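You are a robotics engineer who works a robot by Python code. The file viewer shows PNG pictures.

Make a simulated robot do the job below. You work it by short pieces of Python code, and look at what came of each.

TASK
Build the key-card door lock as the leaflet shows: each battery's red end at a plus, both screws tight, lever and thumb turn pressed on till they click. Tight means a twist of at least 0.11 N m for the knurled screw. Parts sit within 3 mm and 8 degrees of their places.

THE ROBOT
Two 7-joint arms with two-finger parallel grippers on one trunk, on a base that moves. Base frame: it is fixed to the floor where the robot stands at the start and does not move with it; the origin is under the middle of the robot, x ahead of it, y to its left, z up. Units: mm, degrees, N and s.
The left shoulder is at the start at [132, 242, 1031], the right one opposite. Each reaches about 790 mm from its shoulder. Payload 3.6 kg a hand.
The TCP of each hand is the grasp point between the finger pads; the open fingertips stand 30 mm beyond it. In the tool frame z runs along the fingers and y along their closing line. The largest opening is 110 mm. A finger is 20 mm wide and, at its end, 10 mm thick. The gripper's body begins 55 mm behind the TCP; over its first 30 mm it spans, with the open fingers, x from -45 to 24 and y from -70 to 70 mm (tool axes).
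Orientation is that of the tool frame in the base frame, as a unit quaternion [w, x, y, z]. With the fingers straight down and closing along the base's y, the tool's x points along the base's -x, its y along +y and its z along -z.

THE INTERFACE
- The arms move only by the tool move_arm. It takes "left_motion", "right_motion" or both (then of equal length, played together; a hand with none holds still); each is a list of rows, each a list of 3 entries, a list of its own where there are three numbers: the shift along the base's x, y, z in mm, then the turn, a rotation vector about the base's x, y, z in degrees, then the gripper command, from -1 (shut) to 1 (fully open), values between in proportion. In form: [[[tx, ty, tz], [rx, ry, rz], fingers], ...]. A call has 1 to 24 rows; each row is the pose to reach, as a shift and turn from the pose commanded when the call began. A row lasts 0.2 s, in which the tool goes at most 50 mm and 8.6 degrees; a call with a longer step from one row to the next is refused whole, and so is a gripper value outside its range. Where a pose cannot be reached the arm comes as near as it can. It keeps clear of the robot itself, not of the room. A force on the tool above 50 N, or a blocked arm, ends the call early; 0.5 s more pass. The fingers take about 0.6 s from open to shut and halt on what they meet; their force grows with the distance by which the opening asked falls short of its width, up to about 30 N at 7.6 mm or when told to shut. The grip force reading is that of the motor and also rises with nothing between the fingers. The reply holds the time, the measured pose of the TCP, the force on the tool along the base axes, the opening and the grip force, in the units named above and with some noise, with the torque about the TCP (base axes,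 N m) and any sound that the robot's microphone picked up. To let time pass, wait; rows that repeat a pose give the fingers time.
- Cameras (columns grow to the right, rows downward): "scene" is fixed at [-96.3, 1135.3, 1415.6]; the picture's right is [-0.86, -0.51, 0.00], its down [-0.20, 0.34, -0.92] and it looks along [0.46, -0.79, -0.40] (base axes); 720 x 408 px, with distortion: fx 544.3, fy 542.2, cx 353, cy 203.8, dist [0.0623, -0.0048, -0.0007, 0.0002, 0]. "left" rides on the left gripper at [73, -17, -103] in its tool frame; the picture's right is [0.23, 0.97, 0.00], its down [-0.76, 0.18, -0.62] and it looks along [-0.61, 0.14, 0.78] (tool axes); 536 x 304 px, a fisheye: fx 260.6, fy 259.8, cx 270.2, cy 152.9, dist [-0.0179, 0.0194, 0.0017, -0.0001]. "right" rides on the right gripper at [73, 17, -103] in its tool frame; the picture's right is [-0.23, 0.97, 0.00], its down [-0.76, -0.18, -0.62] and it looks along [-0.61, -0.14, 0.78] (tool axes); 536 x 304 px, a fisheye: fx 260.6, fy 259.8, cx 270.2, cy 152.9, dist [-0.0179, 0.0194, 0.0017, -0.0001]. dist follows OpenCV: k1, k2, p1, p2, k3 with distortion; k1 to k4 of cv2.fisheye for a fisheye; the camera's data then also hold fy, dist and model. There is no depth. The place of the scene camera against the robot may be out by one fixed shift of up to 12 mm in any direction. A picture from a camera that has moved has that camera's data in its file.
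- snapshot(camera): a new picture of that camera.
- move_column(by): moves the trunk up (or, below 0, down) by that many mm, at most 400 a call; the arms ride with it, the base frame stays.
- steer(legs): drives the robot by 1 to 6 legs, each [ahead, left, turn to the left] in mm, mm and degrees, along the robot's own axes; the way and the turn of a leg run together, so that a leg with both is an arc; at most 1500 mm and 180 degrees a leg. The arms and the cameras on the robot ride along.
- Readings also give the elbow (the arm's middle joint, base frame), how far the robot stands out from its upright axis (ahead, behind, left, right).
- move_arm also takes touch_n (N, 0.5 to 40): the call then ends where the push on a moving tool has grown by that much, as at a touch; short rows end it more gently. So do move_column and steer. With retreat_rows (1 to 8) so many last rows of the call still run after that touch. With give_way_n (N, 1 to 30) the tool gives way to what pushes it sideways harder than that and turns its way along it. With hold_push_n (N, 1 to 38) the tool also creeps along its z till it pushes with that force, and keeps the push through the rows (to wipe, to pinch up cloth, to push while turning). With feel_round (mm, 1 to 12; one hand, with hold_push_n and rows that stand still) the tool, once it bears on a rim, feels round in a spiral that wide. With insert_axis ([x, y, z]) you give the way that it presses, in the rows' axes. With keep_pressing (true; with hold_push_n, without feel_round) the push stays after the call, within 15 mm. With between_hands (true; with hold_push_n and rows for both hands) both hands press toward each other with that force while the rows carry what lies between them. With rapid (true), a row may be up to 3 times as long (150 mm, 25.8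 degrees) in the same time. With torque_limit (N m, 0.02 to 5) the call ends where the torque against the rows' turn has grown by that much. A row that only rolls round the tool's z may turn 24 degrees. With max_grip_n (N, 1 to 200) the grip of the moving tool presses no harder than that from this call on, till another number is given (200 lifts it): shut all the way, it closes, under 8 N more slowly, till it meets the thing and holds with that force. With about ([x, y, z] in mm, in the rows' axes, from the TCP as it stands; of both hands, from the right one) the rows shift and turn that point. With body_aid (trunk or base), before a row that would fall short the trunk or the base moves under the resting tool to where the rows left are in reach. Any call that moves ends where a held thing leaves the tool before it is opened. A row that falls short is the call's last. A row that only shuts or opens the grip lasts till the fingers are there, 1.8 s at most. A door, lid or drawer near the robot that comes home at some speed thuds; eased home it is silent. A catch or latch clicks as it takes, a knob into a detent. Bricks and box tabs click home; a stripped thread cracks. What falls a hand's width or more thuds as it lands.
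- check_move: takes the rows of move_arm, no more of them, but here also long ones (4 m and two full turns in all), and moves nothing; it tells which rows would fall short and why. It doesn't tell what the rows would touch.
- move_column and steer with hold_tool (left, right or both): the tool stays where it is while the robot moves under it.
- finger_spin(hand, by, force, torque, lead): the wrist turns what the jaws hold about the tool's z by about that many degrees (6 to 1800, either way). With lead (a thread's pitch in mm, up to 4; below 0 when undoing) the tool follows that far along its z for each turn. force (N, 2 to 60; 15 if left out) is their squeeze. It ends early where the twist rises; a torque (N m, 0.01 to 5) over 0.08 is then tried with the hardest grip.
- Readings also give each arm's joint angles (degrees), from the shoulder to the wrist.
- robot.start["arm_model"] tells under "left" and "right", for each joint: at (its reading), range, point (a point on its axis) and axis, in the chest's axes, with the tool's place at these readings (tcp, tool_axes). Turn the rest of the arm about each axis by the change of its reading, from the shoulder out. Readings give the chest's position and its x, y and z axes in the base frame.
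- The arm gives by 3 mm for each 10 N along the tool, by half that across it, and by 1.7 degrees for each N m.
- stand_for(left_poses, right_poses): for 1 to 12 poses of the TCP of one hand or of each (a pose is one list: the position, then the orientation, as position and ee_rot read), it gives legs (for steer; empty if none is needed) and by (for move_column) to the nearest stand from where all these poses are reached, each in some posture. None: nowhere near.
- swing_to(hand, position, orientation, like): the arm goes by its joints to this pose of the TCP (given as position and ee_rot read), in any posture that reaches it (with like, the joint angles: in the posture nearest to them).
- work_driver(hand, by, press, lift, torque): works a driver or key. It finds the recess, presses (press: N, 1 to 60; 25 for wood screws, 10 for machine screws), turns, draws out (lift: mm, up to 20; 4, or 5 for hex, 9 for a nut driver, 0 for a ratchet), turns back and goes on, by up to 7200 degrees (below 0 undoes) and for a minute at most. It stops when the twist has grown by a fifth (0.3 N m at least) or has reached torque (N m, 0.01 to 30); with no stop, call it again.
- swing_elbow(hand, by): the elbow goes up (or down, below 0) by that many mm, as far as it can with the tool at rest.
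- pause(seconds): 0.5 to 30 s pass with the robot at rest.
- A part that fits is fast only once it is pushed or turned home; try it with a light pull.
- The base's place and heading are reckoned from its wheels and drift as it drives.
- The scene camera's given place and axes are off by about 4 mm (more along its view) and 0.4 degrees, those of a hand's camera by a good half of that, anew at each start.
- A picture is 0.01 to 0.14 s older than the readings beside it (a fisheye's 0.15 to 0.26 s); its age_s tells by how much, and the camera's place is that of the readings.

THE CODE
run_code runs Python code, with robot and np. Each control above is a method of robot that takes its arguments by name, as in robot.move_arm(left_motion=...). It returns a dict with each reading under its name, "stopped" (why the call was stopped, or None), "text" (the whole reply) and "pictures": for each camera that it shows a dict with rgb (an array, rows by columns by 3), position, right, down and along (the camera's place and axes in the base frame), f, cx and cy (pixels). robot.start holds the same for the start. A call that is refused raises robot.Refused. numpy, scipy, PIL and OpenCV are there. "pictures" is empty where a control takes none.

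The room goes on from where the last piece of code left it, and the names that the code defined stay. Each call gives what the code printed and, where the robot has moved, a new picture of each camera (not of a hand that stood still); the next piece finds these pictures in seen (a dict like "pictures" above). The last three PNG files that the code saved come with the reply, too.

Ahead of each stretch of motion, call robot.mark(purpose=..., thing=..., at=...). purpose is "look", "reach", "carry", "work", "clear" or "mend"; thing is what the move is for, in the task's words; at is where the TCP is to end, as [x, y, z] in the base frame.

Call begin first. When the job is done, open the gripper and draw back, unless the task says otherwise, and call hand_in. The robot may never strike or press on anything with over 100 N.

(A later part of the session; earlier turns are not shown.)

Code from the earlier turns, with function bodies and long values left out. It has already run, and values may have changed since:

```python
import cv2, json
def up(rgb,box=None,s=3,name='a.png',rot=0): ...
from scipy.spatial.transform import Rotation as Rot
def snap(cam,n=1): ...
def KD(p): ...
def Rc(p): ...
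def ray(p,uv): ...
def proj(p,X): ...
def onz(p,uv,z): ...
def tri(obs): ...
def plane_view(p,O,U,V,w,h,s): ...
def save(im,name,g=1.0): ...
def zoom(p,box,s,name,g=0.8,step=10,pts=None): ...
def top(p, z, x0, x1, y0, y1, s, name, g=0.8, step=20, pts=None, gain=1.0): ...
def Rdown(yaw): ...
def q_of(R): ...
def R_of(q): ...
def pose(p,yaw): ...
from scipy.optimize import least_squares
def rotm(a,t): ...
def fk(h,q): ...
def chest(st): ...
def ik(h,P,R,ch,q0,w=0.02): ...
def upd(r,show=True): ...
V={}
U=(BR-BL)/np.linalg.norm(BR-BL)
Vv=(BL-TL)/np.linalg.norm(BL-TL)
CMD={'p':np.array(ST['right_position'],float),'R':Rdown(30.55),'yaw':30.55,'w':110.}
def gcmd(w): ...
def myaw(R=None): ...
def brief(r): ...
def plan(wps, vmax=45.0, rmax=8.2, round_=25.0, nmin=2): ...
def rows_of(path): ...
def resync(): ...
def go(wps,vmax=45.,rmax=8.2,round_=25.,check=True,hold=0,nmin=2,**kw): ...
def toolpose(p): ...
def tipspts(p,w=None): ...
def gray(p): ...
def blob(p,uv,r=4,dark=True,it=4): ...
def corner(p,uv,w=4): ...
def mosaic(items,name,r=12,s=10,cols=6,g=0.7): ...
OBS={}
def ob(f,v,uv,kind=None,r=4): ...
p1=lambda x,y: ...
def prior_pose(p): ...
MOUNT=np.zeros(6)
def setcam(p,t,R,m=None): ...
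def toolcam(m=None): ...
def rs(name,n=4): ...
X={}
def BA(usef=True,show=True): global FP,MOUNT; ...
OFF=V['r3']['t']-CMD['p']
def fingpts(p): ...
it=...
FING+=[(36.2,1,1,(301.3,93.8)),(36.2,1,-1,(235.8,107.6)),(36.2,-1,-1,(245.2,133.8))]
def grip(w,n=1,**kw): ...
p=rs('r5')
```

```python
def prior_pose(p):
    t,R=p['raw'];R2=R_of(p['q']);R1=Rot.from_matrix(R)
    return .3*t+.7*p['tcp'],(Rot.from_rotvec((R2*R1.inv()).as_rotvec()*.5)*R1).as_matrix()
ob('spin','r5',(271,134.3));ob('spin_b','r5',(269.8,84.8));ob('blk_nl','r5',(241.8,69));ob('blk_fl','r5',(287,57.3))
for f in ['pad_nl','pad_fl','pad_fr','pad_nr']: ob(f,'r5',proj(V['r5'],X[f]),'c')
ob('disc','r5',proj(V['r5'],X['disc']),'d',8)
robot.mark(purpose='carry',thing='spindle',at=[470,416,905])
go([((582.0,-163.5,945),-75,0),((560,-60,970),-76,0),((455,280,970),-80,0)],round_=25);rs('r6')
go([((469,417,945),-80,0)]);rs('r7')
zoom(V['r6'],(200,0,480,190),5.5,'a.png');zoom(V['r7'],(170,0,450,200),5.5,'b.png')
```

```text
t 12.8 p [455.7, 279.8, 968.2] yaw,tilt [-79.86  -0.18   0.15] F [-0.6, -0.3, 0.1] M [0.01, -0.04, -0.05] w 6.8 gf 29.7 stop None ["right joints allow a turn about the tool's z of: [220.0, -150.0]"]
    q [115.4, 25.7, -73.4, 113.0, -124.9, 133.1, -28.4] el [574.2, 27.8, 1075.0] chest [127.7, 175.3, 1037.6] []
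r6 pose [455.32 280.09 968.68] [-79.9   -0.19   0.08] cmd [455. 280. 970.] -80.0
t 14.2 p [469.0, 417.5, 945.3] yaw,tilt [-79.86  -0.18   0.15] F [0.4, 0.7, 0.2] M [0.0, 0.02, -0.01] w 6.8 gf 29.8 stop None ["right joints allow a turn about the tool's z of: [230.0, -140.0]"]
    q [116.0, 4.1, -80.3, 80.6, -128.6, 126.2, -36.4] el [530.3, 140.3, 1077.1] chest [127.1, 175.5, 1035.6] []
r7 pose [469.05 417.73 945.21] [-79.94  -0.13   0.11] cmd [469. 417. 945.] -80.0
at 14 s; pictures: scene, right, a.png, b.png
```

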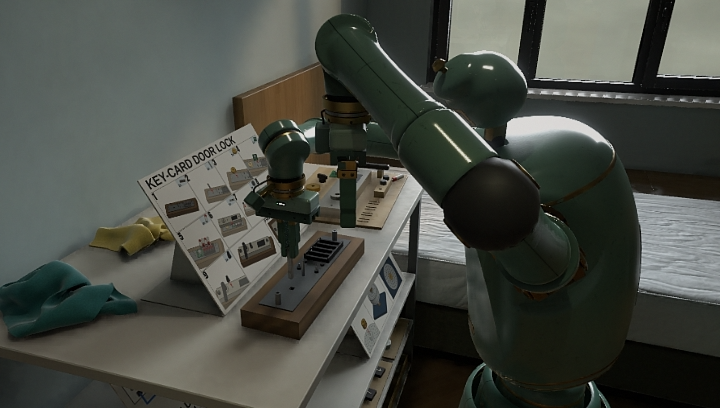

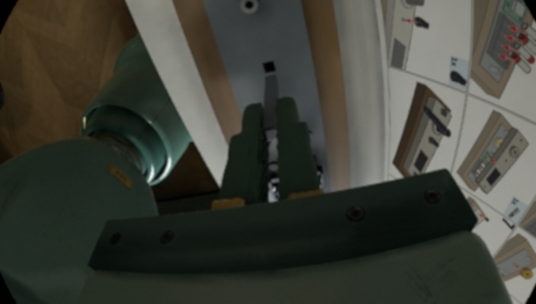

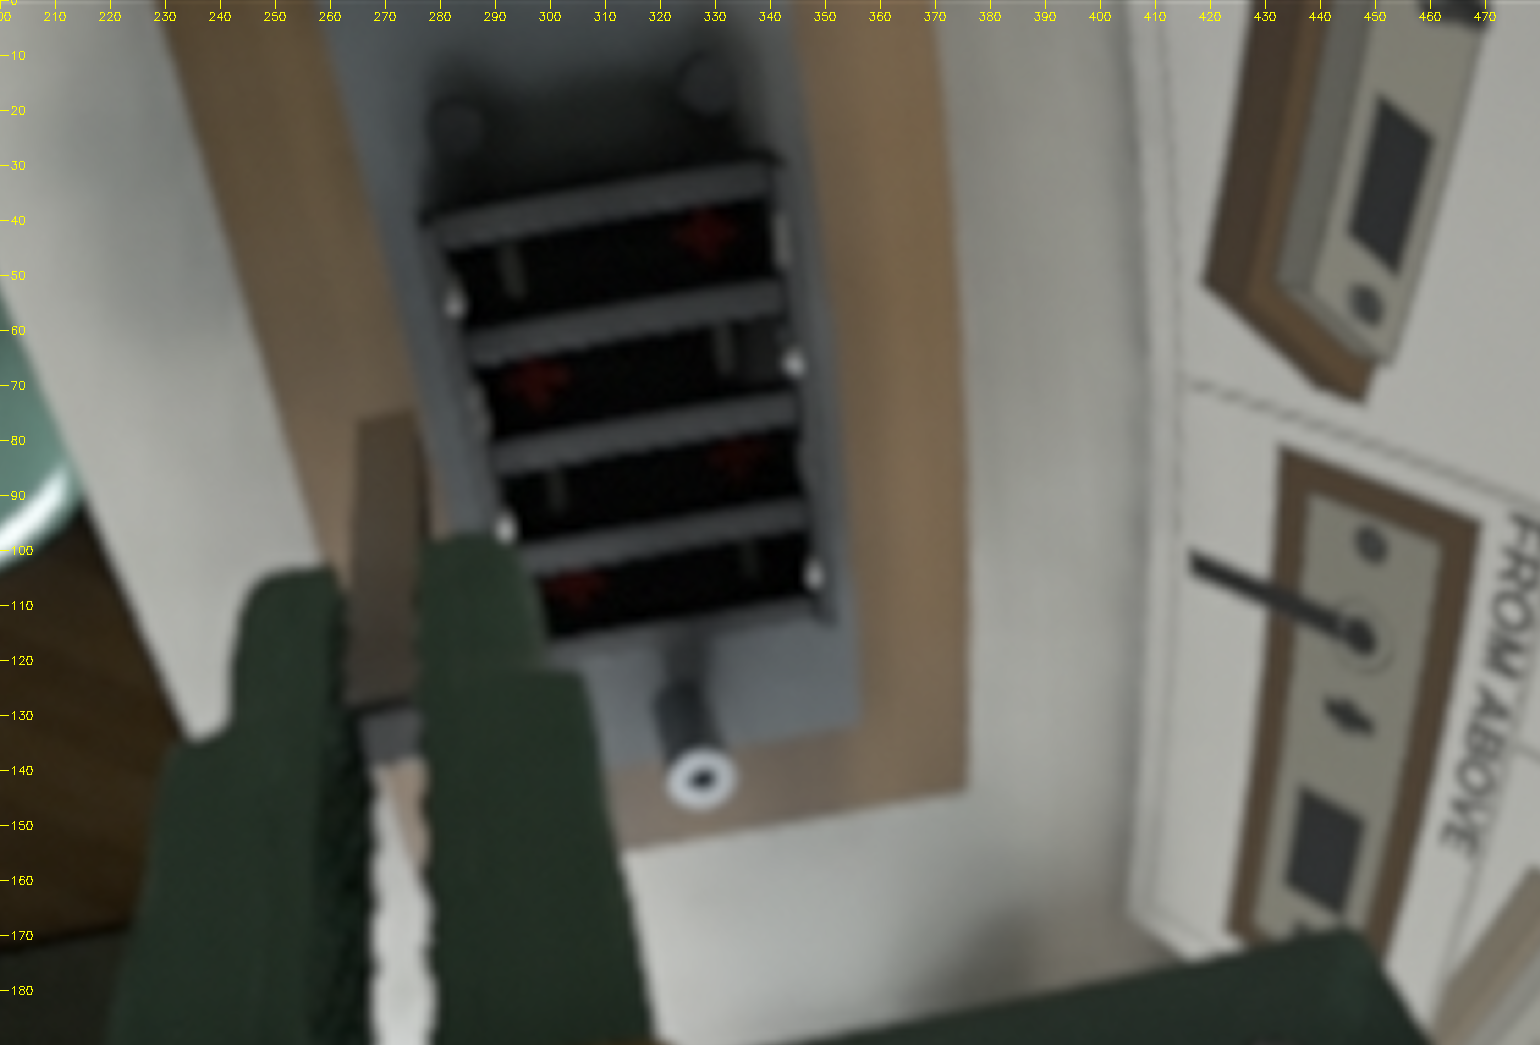

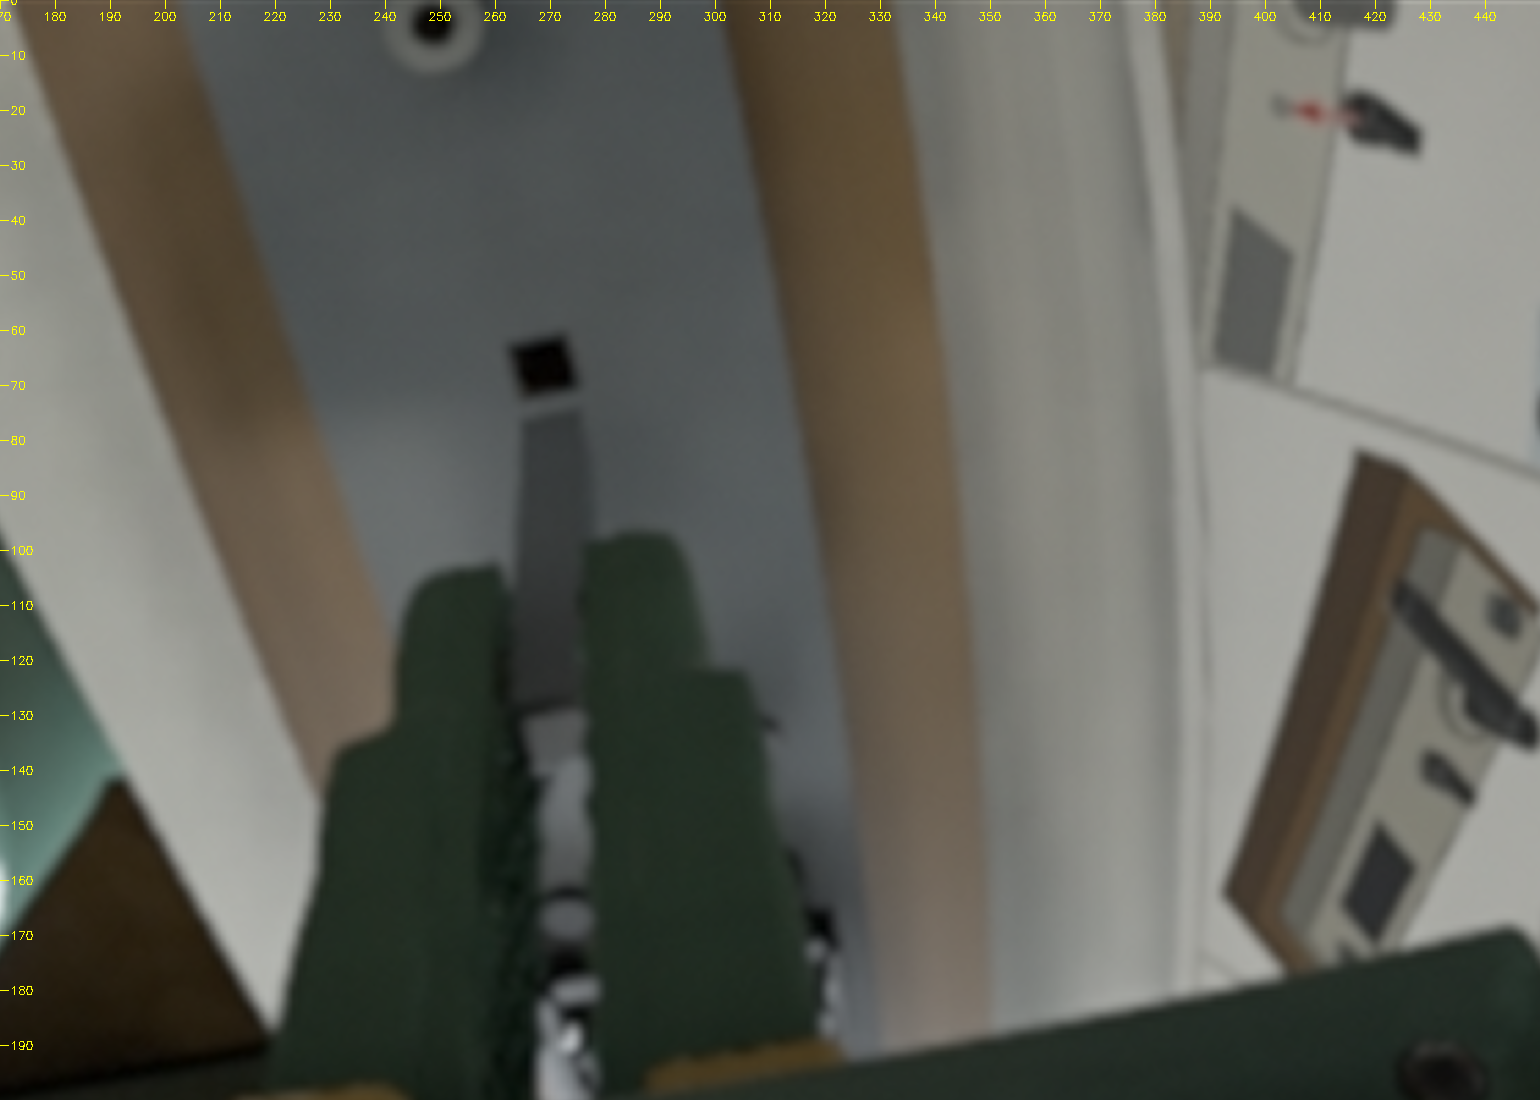

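```python
q1=lambda x,y:proj(V['r1'],[x,y,845])
Vr=dict(V['r1']);setcam(Vr,*V['r1']['raw'],np.zeros(6));q1=lambda x,y:proj(Vr,[x,y,845])
it=[ob('postR','r1',q1(514.3,208.3),'d',3),ob('postR','r6',(327.6,141.5),'d',4.5),
ob('postL','r1',q1(461.4,499.5),'d',2.5),ob('postL','r7',(248.7,4.6),'d',6),
ob('sq','r7',(269,66.6),'d',9),
ob('p1','r1',q1(504,300.6)),ob('p1','r6',(328.3,42.5)),
ob('p2','r1',q1(476,275.3)),ob('p2','r6',(297.7,69)),
ob('m1','r1',q1(472.3,295.5),'b',4),ob('m1','r6',(293,48.5)),
ob('m2','r1',q1(507.3,281.3),'b',4),
ob('pl_fr','r1',q1(540.3,200.7)),ob('pl_fr','r6',(356.3,131)),
ob('bd_fr','r1',q1(566.8,181.8),'c'),ob('bd_fr','r6',(376,143.7),'c'),
ob('bossF','r1',q1(503.5,326)),ob('bossF','r6',(328.6,16.3)),
ob('bossN','r1',q1(464.2,319)),ob('bossN','r6',(283,23.2)),
ob('thumbp','r6',(445.3,130),'d',7),ob('lsL','r6',(449.3,99),'d',5),
]
mosaic(it,'a.png');BA()
L2=snap('left',6);zoom(L2,(60,20,220,140),8,'b.png')
top(V['r7'],838,420,520,370,490,10,'c.png',step=5,g=.6)
```

```text
mount [ 1.53 -0.38  1.82  0.18 -0.15  0.01] +- [0.58 0.28 1.11 0.09 0.12 0.1 ] fing [ 1.03  9.49 29.73] cost 38.7 100
   cL [630.34  28.07 834.59] [1.3 0.7 2.5] n 2 maxres 0.1
   cT [658.44 -76.33 835.6 ] [2.3 1.8 3.5] n 2 maxres 0.09
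   cB [644.79 -26.   845.17] [1.8 1.1 2.8] n 2 maxres 0.11
   pad_nl [ 649.19 -138.79  839.29] [0.7 0.7 1.7] n 5 maxres 0.44
   pad_fl [ 694.71 -126.01  839.21] [0.9 0.7 1.7] n 5 maxres 0.22
   pad_nr [ 671.86 -216.31  836.89] [1.4 1.9 2.6] n 4 maxres 0.46
   pad_fr [ 716.68 -202.58  838.2 ] [1.5 1.4 2.2] n 4 maxres 0.28
   spin [ 582.05 -162.12  881.  ] [0.4 0.8 1.5] n 4 maxres 0.34
   spin_b [ 580.86 -158.72  826.72] [0.4 0.8 1.8] n 4 maxres 0.38
   disc [775.38 -96.91 819.59] [1.4 0.7 1.8] n 4 maxres 0.32
   scr2 [ 603.85 -239.67  837.4 ] [0.5 1.4 1.9] n 3 maxres 0.24
   scr1 [ 592.72 -200.89  838.28] [0.5 1.1 1.9] n 3 maxres 0.43
   blk_nl [ 562.06 -147.14  826.83] [0.4 0.6 1.5] n 5 maxres 0.84
   blk_fl [ 591.54 -139.27  824.32] [0.4 0.6 1.7] n 5 maxres 0.89
   cov_nl [588.28  32.71 833.12] [1.  0.6 2.3] n 2 maxres 0.14
   thumbp [656.35 206.45 851.04] [0.8 0.6 1.6] n 3 maxres 0.22
   lsR [670.56 141.15 850.58] [1.4 0.6 2.1] n 2 maxres 0.1
   lsL [646.62 248.14 851.49] [0.8 0.6 1.6] n 3 maxres 0.26
   cR [ 699.42 -233.64  840.88] [2.5 3.  3.5] n 2 maxres 0.04
   pcb_h1 [ 789.99 -221.65  807.9 ] [5.5 3.6 6. ] n 2 maxres 0.0
   pcb_c1 [ 796.43 -212.15  806.29] [5.7 3.4 6.1] n 2 maxres 0.09
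   postR [506.64 204.63 864.99] [0.5 0.6 1.5] n 2 maxres 0.01
   postL [457.18 479.49 863.86] [0.6 0.6 1.7] n 2 maxres 0.27
   p1 [505.86 298.48 843.36] [0.6 0.5 1.8] n 2 maxres 0.12
   p2 [478.12 273.04 843.42] [0.5 0.5 1.7] n 2 maxres 0.17
   m1 [474.16 293.09 843.66] [0.5 0.5 1.7] n 2 maxres 0.11
   pl_fr [544.54 198.46 838.6 ] [0.7 0.6 1.7] n 2 maxres 0.15
   bd_fr [572.24 179.24 837.85] [0.8 0.6 1.8] n 2 maxres 0.08
   bossF [505.06 323.08 845.22] [0.6 0.6 1.9] n 2 maxres 0.15
   bossN [466.16 316.72 843.71] [0.5 0.6 1.8] n 2 maxres 0.09
   r1 [ 431.69  207.6  1091.13] [-0.   -0.51  0.22 -0.01  0.01 -0.12]
   r2 [ 534.99    2.87 1014.23] [ 0.05  0.35 -0.07 -0.08 -0.01  0.25]
   r3 [ 578.16 -160.77  955.08] [-0.52 -0.26 -0.11 -0.04  0.01  0.01]
   r4 [ 582.86 -163.55  917.61] [ 0.57  0.5  -0.21  0.02  0.01  0.02]
   r5 [ 582.67 -163.46  888.66] [-0.28 -0.27  0.02  0.02 -0.02 -0.04]
   r6 [455.12 280.46 968.85] [-0.2   0.37  0.17  0.01 -0.01  0.03]
   r7 [469.47 417.58 945.19] [ 0.42 -0.15 -0.02 -0.01 -0.01 -0.01]
at 14 s; pictures: a.png, b.png, c.png
```

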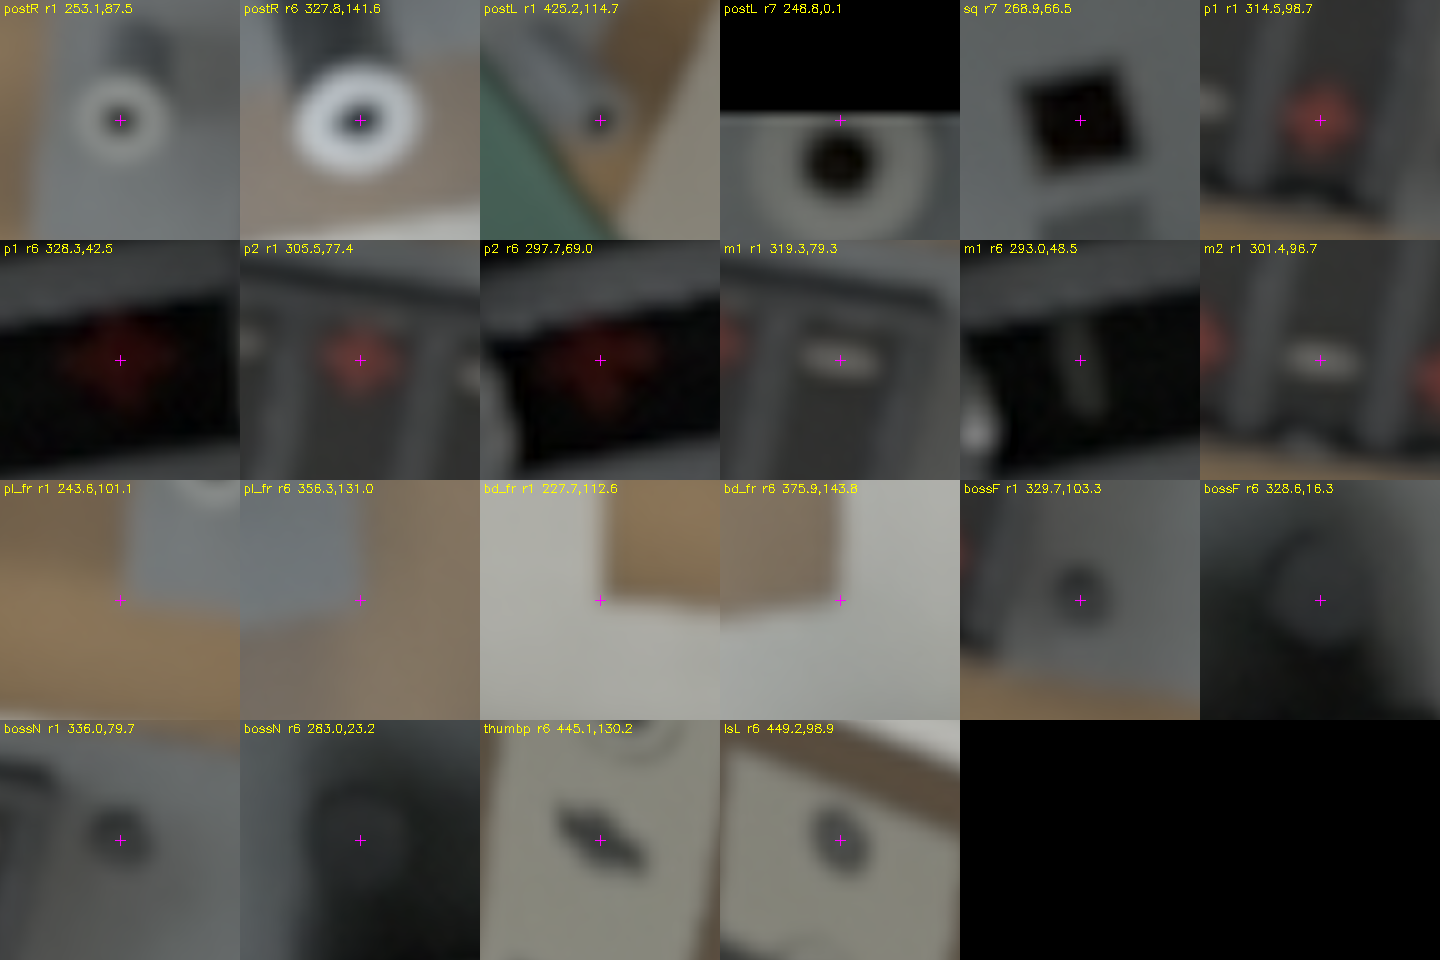

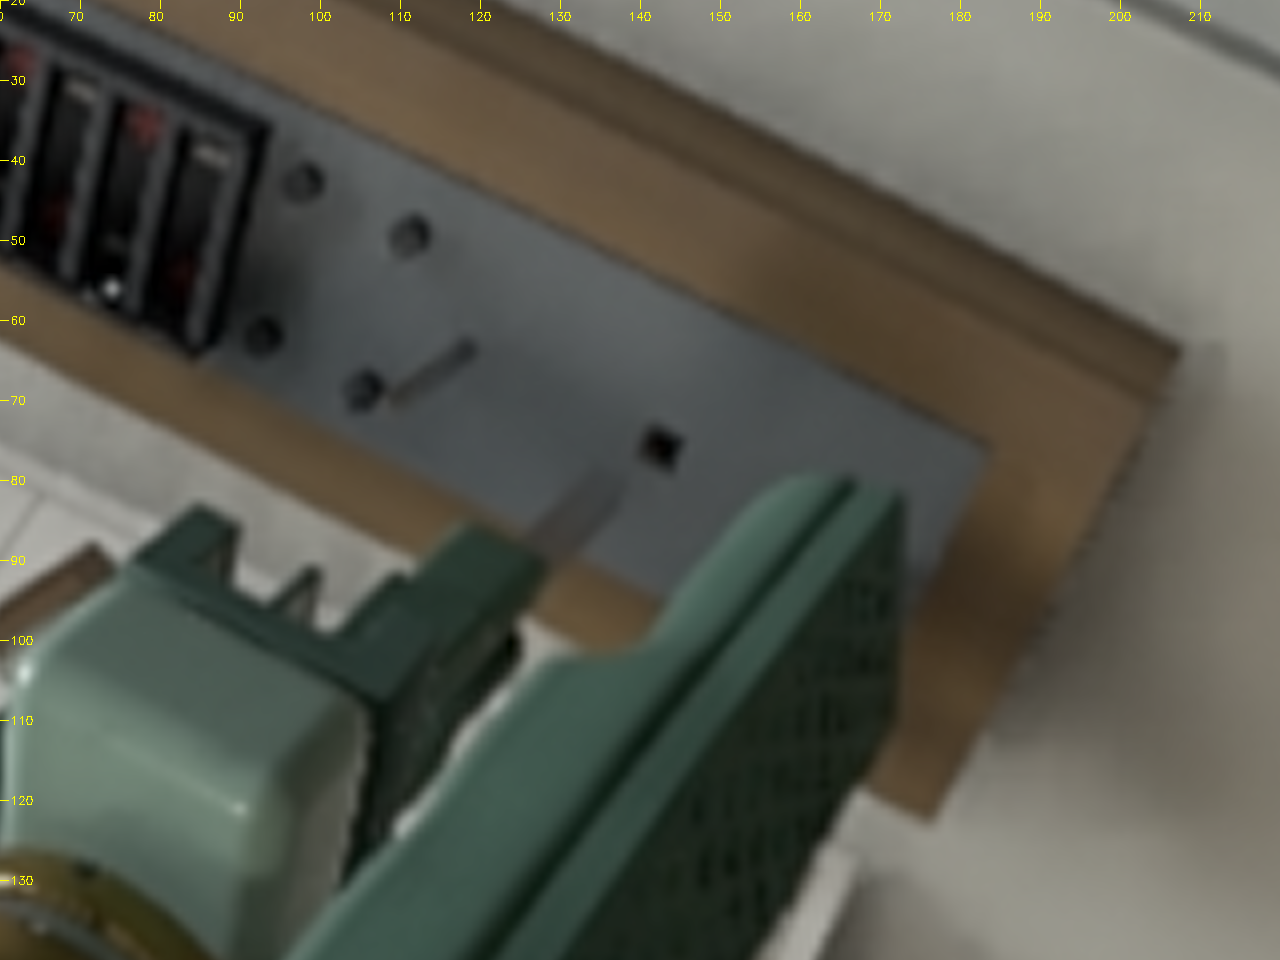

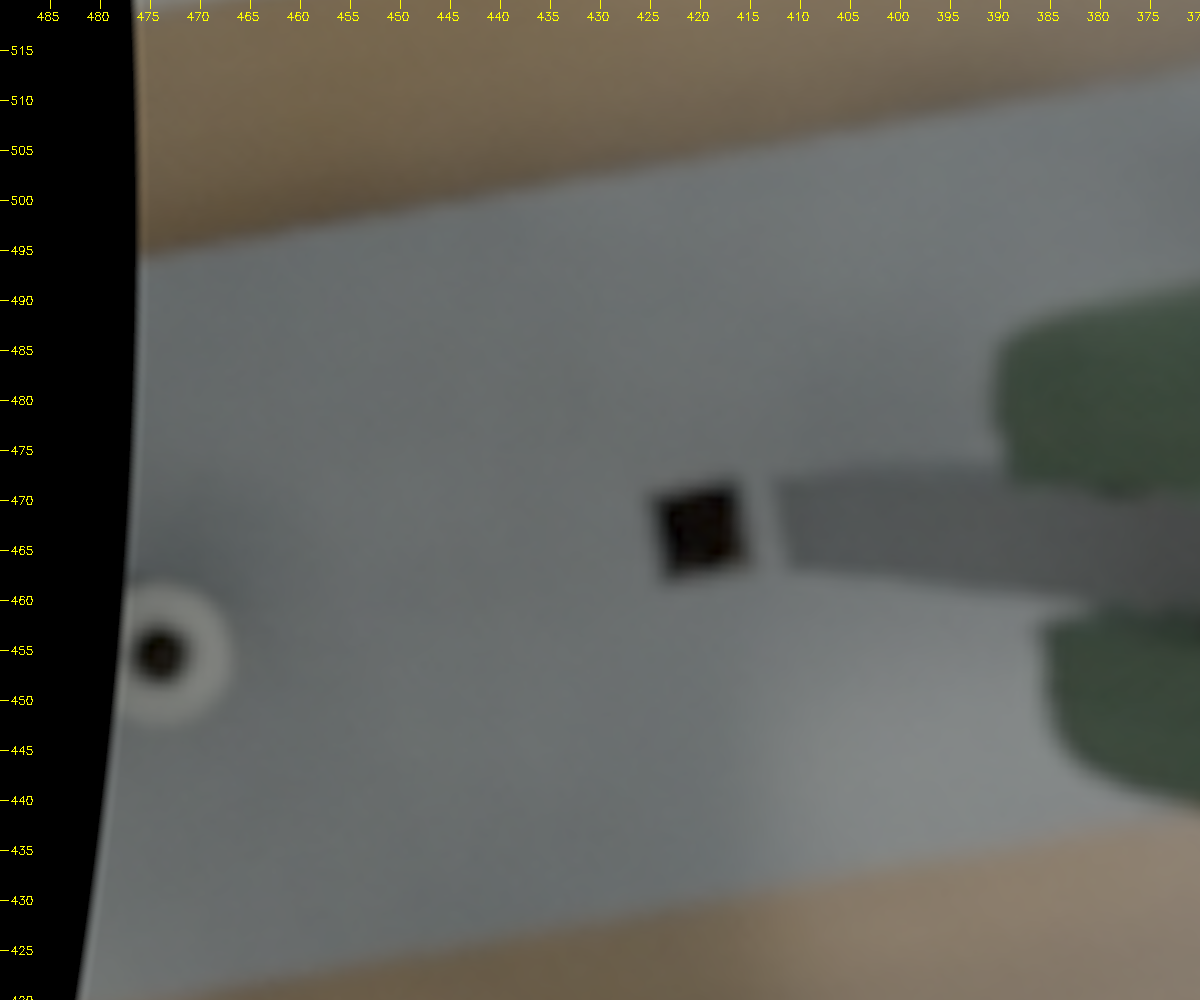

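```python
ob('postL','r7',(248.8,4.4));BA(show=['postL','postR','pl_fr','bd_fr','spin','spin_b','r5','r7'])
def intool(p,Xw): return (np.array(Xw)-p['t'])@p['R']
def onplane(p,uv,n,c):
    d=ray(p,uv);n=np.array(n,float);return p['position']+d*(c-n@p['position'])/(n@d)
tc=toolcam()
print('top',intool(V['r5'],X['spin']),'b',intool(V['r5'],X['spin_b']))
for xx in (4.5,5,5.5): print(xx,onplane(tc,(270.2,75.4),[1,0,0],xx),onplane(tc,(269.7,127),[1,0,0],xx))
for z in (837,839,841): print(onz(V['r7'],OBS['sq']['r7'],z))
d=X['postL']-X['postR'];print(np.linalg.norm(d),np.degrees(np.arctan2(-d[0],d[1])))
zoom(V['r7'],(250,50,295,145),12,'a.png',g=.5,step=5)
```

```text
mount [ 1.46 -0.35  1.94  0.18 -0.16  0.03] +- [0.57 0.28 1.11 0.09 0.12 0.1 ] fing [ 1.    9.47 29.72] cost 37.5 100
   spin [ 582.03 -162.23  880.88] [0.4 0.8 1.5] n 4 maxres 0.34
   spin_b [ 580.84 -158.84  826.58] [0.4 0.8 1.8] n 4 maxres 0.38
   postR [506.74 204.56 865.08] [0.5 0.6 1.5] n 2 maxres 0.02
   postL [456.96 476.73 866.57] [0.5 0.6 1.6] n 2 maxres 0.12
   pl_fr [544.62 198.37 838.71] [0.7 0.6 1.7] n 2 maxres 0.15
   bd_fr [572.3  179.14 837.96] [0.8 0.6 1.8] n 2 maxres 0.08
   r5 [ 582.65 -163.48  888.66] [-0.3  -0.29  0.03  0.02 -0.02 -0.04]
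   r7 [469.23 417.66 945.21] [ 0.19 -0.07 -0.01 -0.   -0.01 -0.  ]
top [ 1.37151523 -0.2433443   7.78264779] b [ 4.99111282 -0.30980126 62.07606467]
4.5 [ 4.5        -0.15138721 80.87154513] [ 4.5        -0.23267609  9.84413467]
5 [ 5.00000000e+00 -3.13250750e-02  7.95713076e+01] [ 5.         -0.112033    9.05151792]
5.5 [ 5.5         0.08873706 78.27107011] [5.5        0.00861009 8.25890117]
[466.77448378 419.72571693 837.        ]
[466.83243396 420.43227162 839.        ]
[466.89038415 421.13882631 841.        ]
276.6888400597665 10.366308038164407
at 14 s; pictures: a.png
```

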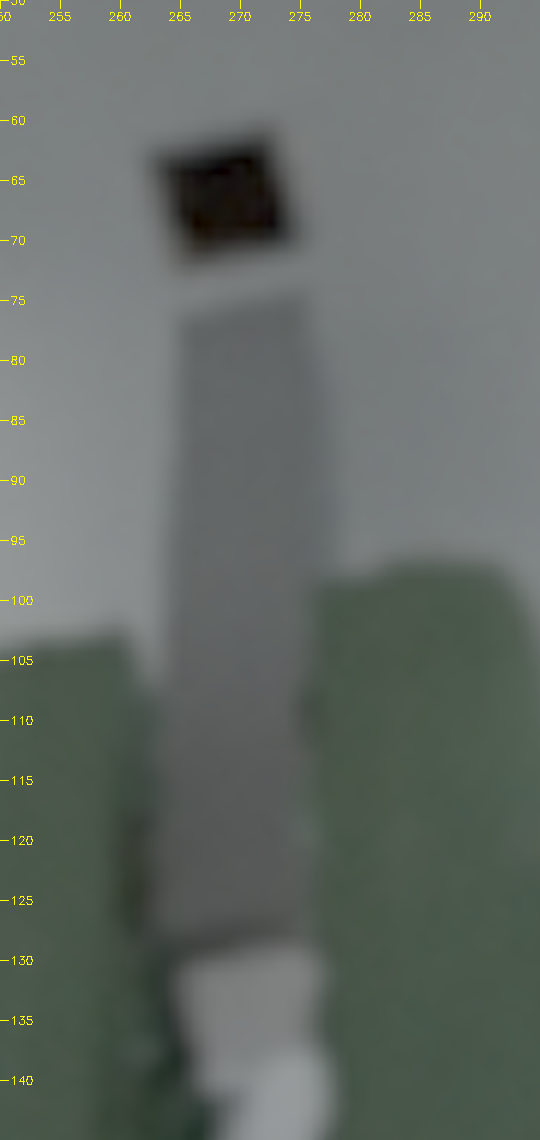

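```python
go([((466.9,419.4,924),-79.75,0)]);p=rs('r8')
ob('sq','r8',(269,79));del OBS['sq']['r8']
H=onz(V['r7'],OBS['sq']['r7'],839.5);ux=np.array([np.cos(np.radians(10.3)),np.sin(np.radians(10.3)),0]);uy=np.array([-ux[1],ux[0],0])
zoom(p,(245,55,300,110),16,'a.png',g=.5,step=5,pts=proj(p,[H+4.5*(a*ux+b*uy) for a in (1,-1) for b in (1,-1)]+[p['t']+p['R']@[4.8,b*4-.1,p['t'][2]-839.5] for b in (1,-1)]))
zoom(snap('left',6),(115,55,165,100),16,'b.png',g=.5,step=5)
```

```text
t 15.8 p [466.0, 418.9, 924.5] yaw,tilt [-79.86  -0.1    0.23] F [0.0, 0.4, -0.1] M [0.01, 0.02, 0.01] w 6.8 gf 30.0 stop None ["right joints allow a turn about the tool's z of: [220.0, -140.0]"]
    q [113.6, 4.0, -80.9, 81.8, -129.5, 124.2, -34.4] el [533.0, 141.3, 1062.7] chest [127.1, 175.5, 1035.6] []
r8 pose [465.87 419.08 924.82] [-79.94  -0.09   0.21] cmd [466.9 419.4 924. ] -79.75
at 16 s; pictures: scene, right, a.png, b.png
```

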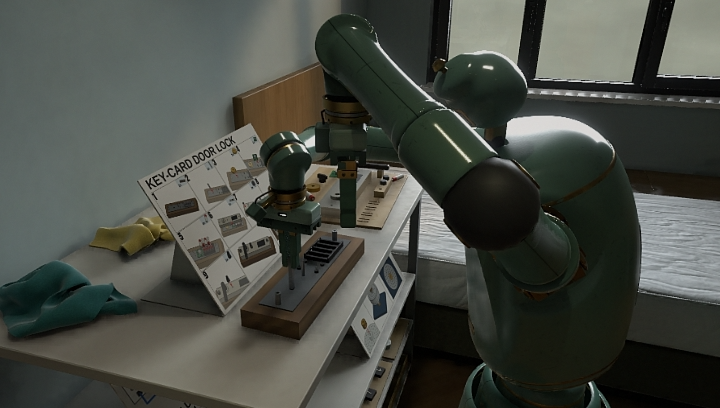

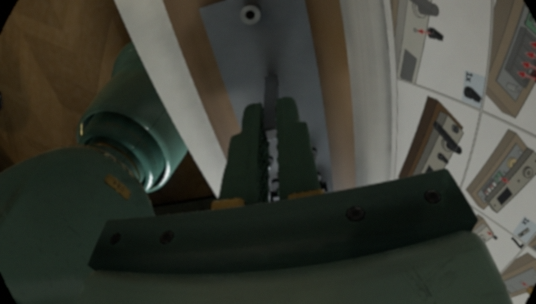

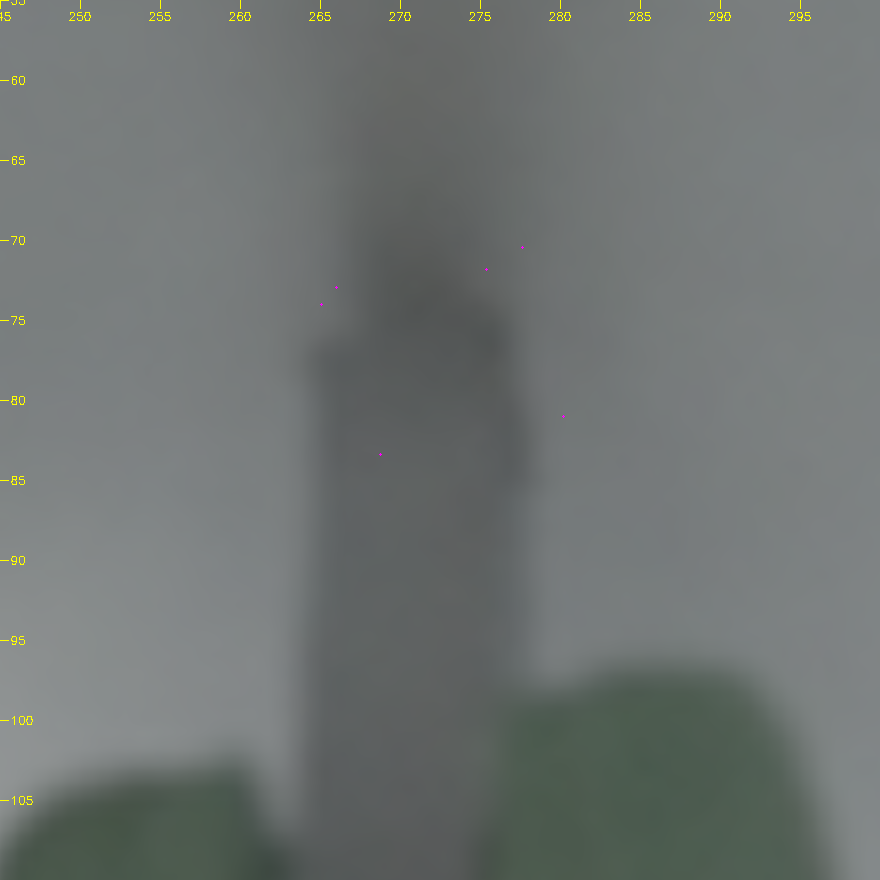

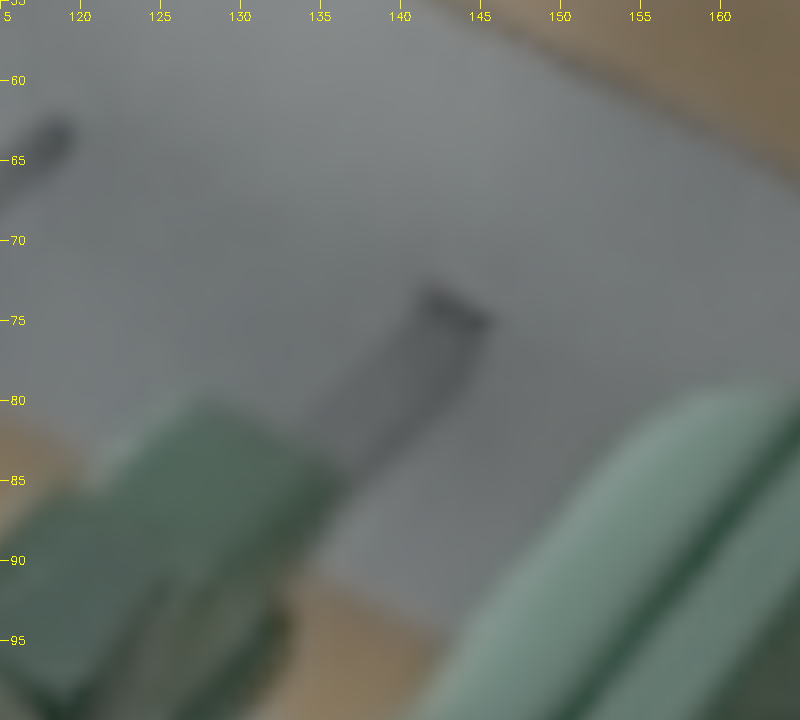

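```python
def track(v0,v1,Xw,n,half=12,s=2.,search=5):
    # match a flat patch (normal n) at Xw from view v0 in view v1; gives the pixel in v1
    n=np.array(n,float);a=np.cross(n,[0,1,0.]);a/=np.linalg.norm(a);b=np.cross(n,a)
    def patch(p,h): 
        im=plane_view(p,Xw-h*a-h*b,a,b,2*h+1/s,2*h+1/s,s)@np.float32([.3,.5,.2]);return im-cv2.GaussianBlur(im,(0,0),4*s)
    A=patch(V[v0],half+search);B=patch(V[v1],half+search);k=int(search*s);A=A[k:-k,k:-k]
    c=cv2.matchTemplate(B,A,cv2.TM_CCOEFF_NORMED);j,i=np.unravel_index(c.argmax(),c.shape)
    if not(0<i<c.shape[1]-1 and 0<j<c.shape[0]-1): return None,0
    di=(c[j,i-1]-c[j,i+1])/(2*(c[j,i-1]-2*c[j,i]+c[j,i+1]));dj=(c[j-1,i]-c[j+1,i])/(2*(c[j-1,i]-2*c[j,i]+c[j+1,i]))
    return proj(V[v1],Xw+a*(i+di-k)/s+b*(j+dj-k)/s),c.max()
LN=np.cross(U,Vv);LN/=np.linalg.norm(LN);LC=LN@X['thumbp']
it=[ob('postL','r8',(250,15),'d',6)]
for f,uv in dict(lf_a=(421,22),lf_b=(398,53),lf_c=(443,112),lf_d=(433,141),lf_e=(420.5,160),lf_f=(458,77),lf_g=(515,40),lf_h=(490,176)).items():
    Xw=onplane(V['r7'],uv,LN,LC);u2,c=track('r7','r8',Xw,LN);print(f,Xw.round(1),u2,c)
    if c>.8: it+=[ob(f,'r7',uv),ob(f,'r8',u2)]
    u1=proj(V['r1'],Xw)
    if u1[1]<182 and u1[0]<380:
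        u2,c=track('r7','r1',Xw,LN);print('   r1',u2,c)
        if c>.8: it+=[ob(f,'r1',u2)]
mosaic(it,'a.png');BA(show=['postL','postR','pl_fr','bd_fr','spin','spin_b','r5','r7','r8'])
print('top',intool(V['r5'],X['spin']),'b',intool(V['r5'],X['spin_b']))
for z in (837,839,841): print(onz(V['r7'],OBS['sq']['r7'],z),intool(V['r8'],onz(V['r7'],OBS['sq']['r7'],z)))
```

```text
lf_a [595.7 465.4 844.1] [434.64187441  33.3492398 ] 0.99482036
   r1 [376.67632913 166.03933831] 0.92038023
lf_b [589.6 428.6 820. ] [408.32816481  64.76415106] 0.962767
   r1 [359.14198709 151.43684337] 0.77672374
lf_c [625.1 390.2 866.1] [454.50966348 128.48179249] 0.97925305
   r1 [338.54378756 176.90592912] 0.9285983
lf_d [629.8 352.4 860.1] [442.46023079 156.92924103] 0.89935756
   r1 [318.30783875 172.22443142] 0.9516782
lf_e [631.  318.1 849.4] [428.41892304 174.47237883] 0.5625717
   r1 [299.42937339 164.59382382] 0.88746256
lf_f [622.3 429.8 876. ] [472.36206352  93.20473786] 0.992028
lf_g [634.6 476.6 914.3] [540.15022952  46.91480915] 0.12737462
lf_h [664.6 356.8 920.8] [500.90604533 195.20736249] 0.9878507
mount [ 1.48 -0.35  1.93  0.19 -0.16  0.02] +- [0.56 0.28 1.11 0.09 0.12 0.09] fing [ 1.    9.48 29.73] cost 45.3 114
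   spin [ 582.04 -162.19  880.92] [0.4 0.8 1.5] n 4 maxres 0.34
   spin_b [ 580.84 -158.8   826.64] [0.4 0.8 1.8] n 4 maxres 0.38
   postR [506.69 204.54 864.97] [0.5 0.6 1.5] n 2 maxres 0.01
   postL [456.39 475.33 867.98] [0.5 0.8 1.5] n 3 maxres 0.12
   pl_fr [544.58 198.36 838.58] [0.7 0.6 1.7] n 2 maxres 0.15
   bd_fr [572.27 179.13 837.83] [0.8 0.6 1.7] n 2 maxres 0.08
   r5 [ 582.65 -163.48  888.67] [-0.3  -0.29  0.04  0.02 -0.02 -0.04]
   r7 [468.67 416.22 945.25] [-0.38 -1.52  0.04 -0.03  0.02 -0.  ]
   r8 [466.63 420.29 924.85] [ 0.77  1.21  0.03  0.02 -0.03  0.  ]
top [ 1.4033978  -0.23112439  7.75246012] b [ 5.02914358 -0.30577289 62.02899293]
[466.15664249 418.22390211 837.        ] [-2.31776075 -0.79619271 87.84482188]
[466.21548258 418.93161033 839.        ] [-1.62285943 -0.61544395 85.84763508]
[466.27432267 419.63931855 841.        ] [-0.92795811 -0.4346952  83.85044828]
at 16 s; pictures: a.png
```

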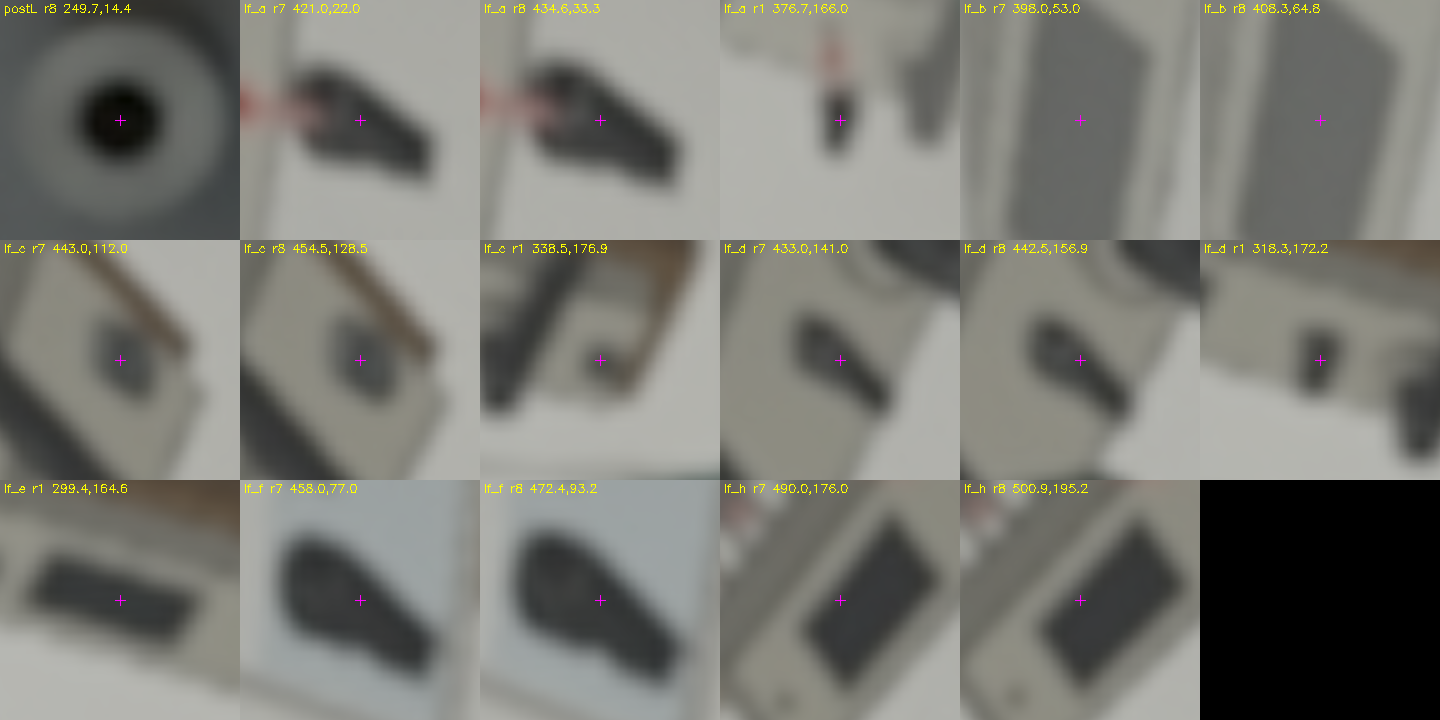

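```python
p=snap('right',4);print(blob(p,(250,15),6),OBS['postL']['r8'],toolpose(p)[0],V['r8']['raw'][0],p['age_s'])
r=upd(robot.pause(seconds=0.5),False);brief(r)
p=rs('r9');print(blob(p,(250,15),6),p['raw'][0])
for f in ['lf_a','lf_c','lf_f']: print(track('r8','r9',onplane(V['r8'],OBS[f]['r8'],LN,LC),LN),OBS[f]['r8'])
```

```text
[249.71015382  14.42017932] [249.70643136  14.42228822] [465.55776678 419.48758109 925.56772362] [465.55776678 419.48758109 925.56772362] 0.213
t 16.3 p [467.3, 419.8, 924.2] yaw,tilt [-79.86  -0.1    0.23] F [-0.4, -0.3, -1.3] M [0.01, -0.01, -0.01] w 6.8 gf 29.8 stop None []
    q [113.5, 4.0, -81.0, 81.6, -129.5, 124.1, -34.5] el [528.5, 139.7, 1064.3] chest [127.1, 175.6, 1035.6] ['right_mean force: [-0.17, 0.22, -0.26]']
r9 pose [467.13 419.62 924.07] [-79.89  -0.08   0.13] cmd [466.9 419.4 924. ] -79.75
[249.70131601  13.26838397] [466.71746672 419.21086979 923.76156579]
(array([435.31276189,  32.53616589]), np.float32(0.9917661)) [434.64187441  33.3492398 ]
(array([455.25192738, 128.09405851]), np.float32(0.992851)) [454.50966348 128.48179249]
(array([473.19034482,  92.5899112 ]), np.float32(0.9942381)) [472.36206352  93.20473786]
at 16 s; pictures: scene
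```

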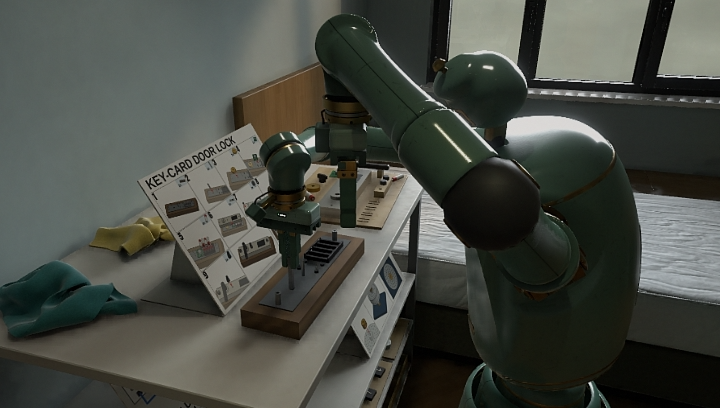

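```python
import inspect
for v in ['r2','r3','r4','r6','r7','r8']: V[v]['sig']=(1.2,.15)
V['r1']['sig']=(1.2,.2);V['r2']['sig']=(1.5,.3);V['r3']['sig']=(1.5,.3)
def prior_pose(p):
    t,R=p['raw'];R2=R_of(p['q']);R1=Rot.from_matrix(R)
    return .5*t+.5*p['tcp'],(Rot.from_rotvec((R2*R1.inv()).as_rotvec()*.5)*R1).as_matrix()
from scipy.sparse import lil_matrix
def BA(usef=True,show=True):
    global MOUNT,FP
    fs=[f for f in OBS if len(OBS[f])>1];vs=sorted({v for f in fs for v in OBS[f]})
    pri={v:prior_pose(V[v]) for v in vs}
    for v in vs: setcam(V[v],*pri[v])
    X0=np.array([X[f] if f in X else tri([(V[v],uv) for v,uv in OBS[f].items()])[0] for f in fs])
    sg=np.array([V[v].get('sig',(.4,.07)) for v in vs])
    idx={v:[i for i,f in enumerate(fs) if v in OBS[f]] for v in vs};uvs={v:np.array([OBS[fs[i]][v] for i in idx[v]]) for v in vs}
    nv=len(vs)
    def fun(x):
        m=x[:6];fp=x[6:9];d=x[9:9+6*nv].reshape(-1,6);Xs=x[9+6*nv:].reshape(-1,3)
        res=[m[:3]/2.5,m[3:]/.25,(fp-[1,10,30])/[2,1,1],(d[:,:3]/sg[:,:1]).ravel(),(d[:,3:]/sg[:,1:]).ravel()]
        if usef:
            tc=toolcam(m);res.append((proj(tc,[[a*fp[1],b*(w/2+fp[0]),fp[2]] for w,a,b,_ in FING])-np.array([f[3] for f in FING])).ravel()/.5)
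        for j,v in enumerate(vs):
            setcam(V[v],pri[v][0]+d[j,:3],Rot.from_rotvec(np.radians(d[j,3:])).as_matrix()@pri[v][1],m)
            res.append((proj(V[v],Xs[idx[v]])-uvs[v]).ravel()/.3)
        return np.concatenate(res)
    s=least_squares(fun,np.r_[MOUNT,1,10,30,np.concatenate([V[v].get('d',np.zeros(6)) for v in vs]),X0.ravel()],loss='soft_l1',f_scale=2,ftol=1e-4)
    fun(s.x);MOUNT=s.x[:6].copy();FP=s.x[6:9];sd=np.sqrt(np.diag(np.linalg.pinv(s.jac.T@s.jac)))
    print('mount',MOUNT.round(2),'+-',sd[:6].round(2),'fing',FP.round(2),'cost',round(s.cost,1),len(s.fun)-len(s.x))
    Xs=s.x[9+6*nv:].reshape(-1,3);sdx=sd[9+6*nv:].reshape(-1,3)
    for v in V:
        if v not in vs: setcam(V[v],*prior_pose(V[v]))
    for i,f in enumerate(fs):
        X[f]=Xs[i].copy();e=max((np.linalg.norm(proj(V[v],Xs[i])-uv),v) for v,uv in OBS[f].items())
        if show is True or (show and f in show) or e[0]>1.: print('  ',f,Xs[i].round(2),sdx[i].round(1),'n',len(OBS[f]),'maxres',round(e[0],2),e[1])
    for j,v in enumerate(vs):
        V[v]['d']=s.x[9+6*j:15+6*j].copy()
        if show is True or (show and v in show): print('  ',v,V[v]['t'].round(2),V[v]['d'].round(2))
ob('postL','r9',(250,14),'d',6)
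for f in ['lf_a','lf_b','lf_c','lf_d','lf_f','lf_h']:
    u2,c=track('r8','r9',onplane(V['r8'],OBS[f]['r8'],LN,LC),LN);ob(f,'r9',u2)
BA(show=['postL','postR','pl_fr','bd_fr','spin','spin_b','r5','r7','r8','r9'])
print('top',intool(V['r5'],X['spin']),'b',intool(V['r5'],X['spin_b']))
tc=toolcam()
for xx in (4.5,5,5.5): print(xx,onplane(tc,(270.2,75.4),[1,0,0],xx))
for z in (837,839,841): print(onz(V['r7'],OBS['sq']['r7'],z),intool(V['r9'],onz(V['r7'],OBS['sq']['r7'],z)))
p=V['r9'];H=onz(V['r7'],OBS['sq']['r7'],840)
zoom(p,(245,55,300,110),16,'a.png',g=.5,step=5,pts=proj(p,[H+4.5*(a*ux+b*uy) for a in (1,-1) for b in (1,-1)]))
```

```text
mount [ 0.91 -0.58  2.38  0.09 -0.1   0.08] +- [0.62 0.41 1.19 0.14 0.16 0.11] fing [ 0.83  9.37 29.66] cost 30.0 128
   spin [ 582.35 -162.11  880.78] [0.4 1.  1.7] n 4 maxres 0.26 r4
   spin_b [ 581.24 -158.83  826.28] [0.4 0.9 2. ] n 4 maxres 0.44 r2
   postR [506.53 204.53 865.45] [0.8 0.8 2. ] n 2 maxres 0.09 r1
   postL [456.83 474.97 867.81] [0.4 0.6 1.6] n 4 maxres 0.05 r8
   pl_fr [544.33 198.33 839.12] [1.  0.8 2.2] n 2 maxres 0.19 r1
   bd_fr [571.91 179.15 838.41] [1.2 0.8 2.2] n 2 maxres 0.04 r1
   r5 [ 582.99 -163.12  888.83] [-0.13 -0.14 -0.09  0.01 -0.   -0.01]
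   r7 [468.98 416.15 945.08] [-0.1  -1.74 -0.07 -0.06  0.02  0.06]
   r8 [467.02 420.33 924.75] [ 1.24  1.14 -0.28 -0.   -0.01  0.03]
   r9 [466.95 419.55 924.06] [-0.06  0.05  0.08  0.01 -0.01 -0.02]
top [ 1.14144507 -0.3224125   8.04802551] b [ 4.63736699 -0.31947736 62.5504255 ]
4.5 [ 4.50000000e+00 -6.65585934e-02  8.05225402e+01]
5 [5.00000000e+00 5.22177997e-02 7.92176416e+01]
5.5 [ 5.5         0.17099419 77.91274308]
[466.58532881 418.0373073  837.        ] [-1.66357509 -0.54558129 87.05920246]
[466.64134113 418.74310162 839.        ] [-0.97310274 -0.36847846 85.06091181]
[466.69735345 419.44889593 841.        ] [-0.28263038 -0.19137562 83.06262117]
at 16 s; pictures: a.png
```

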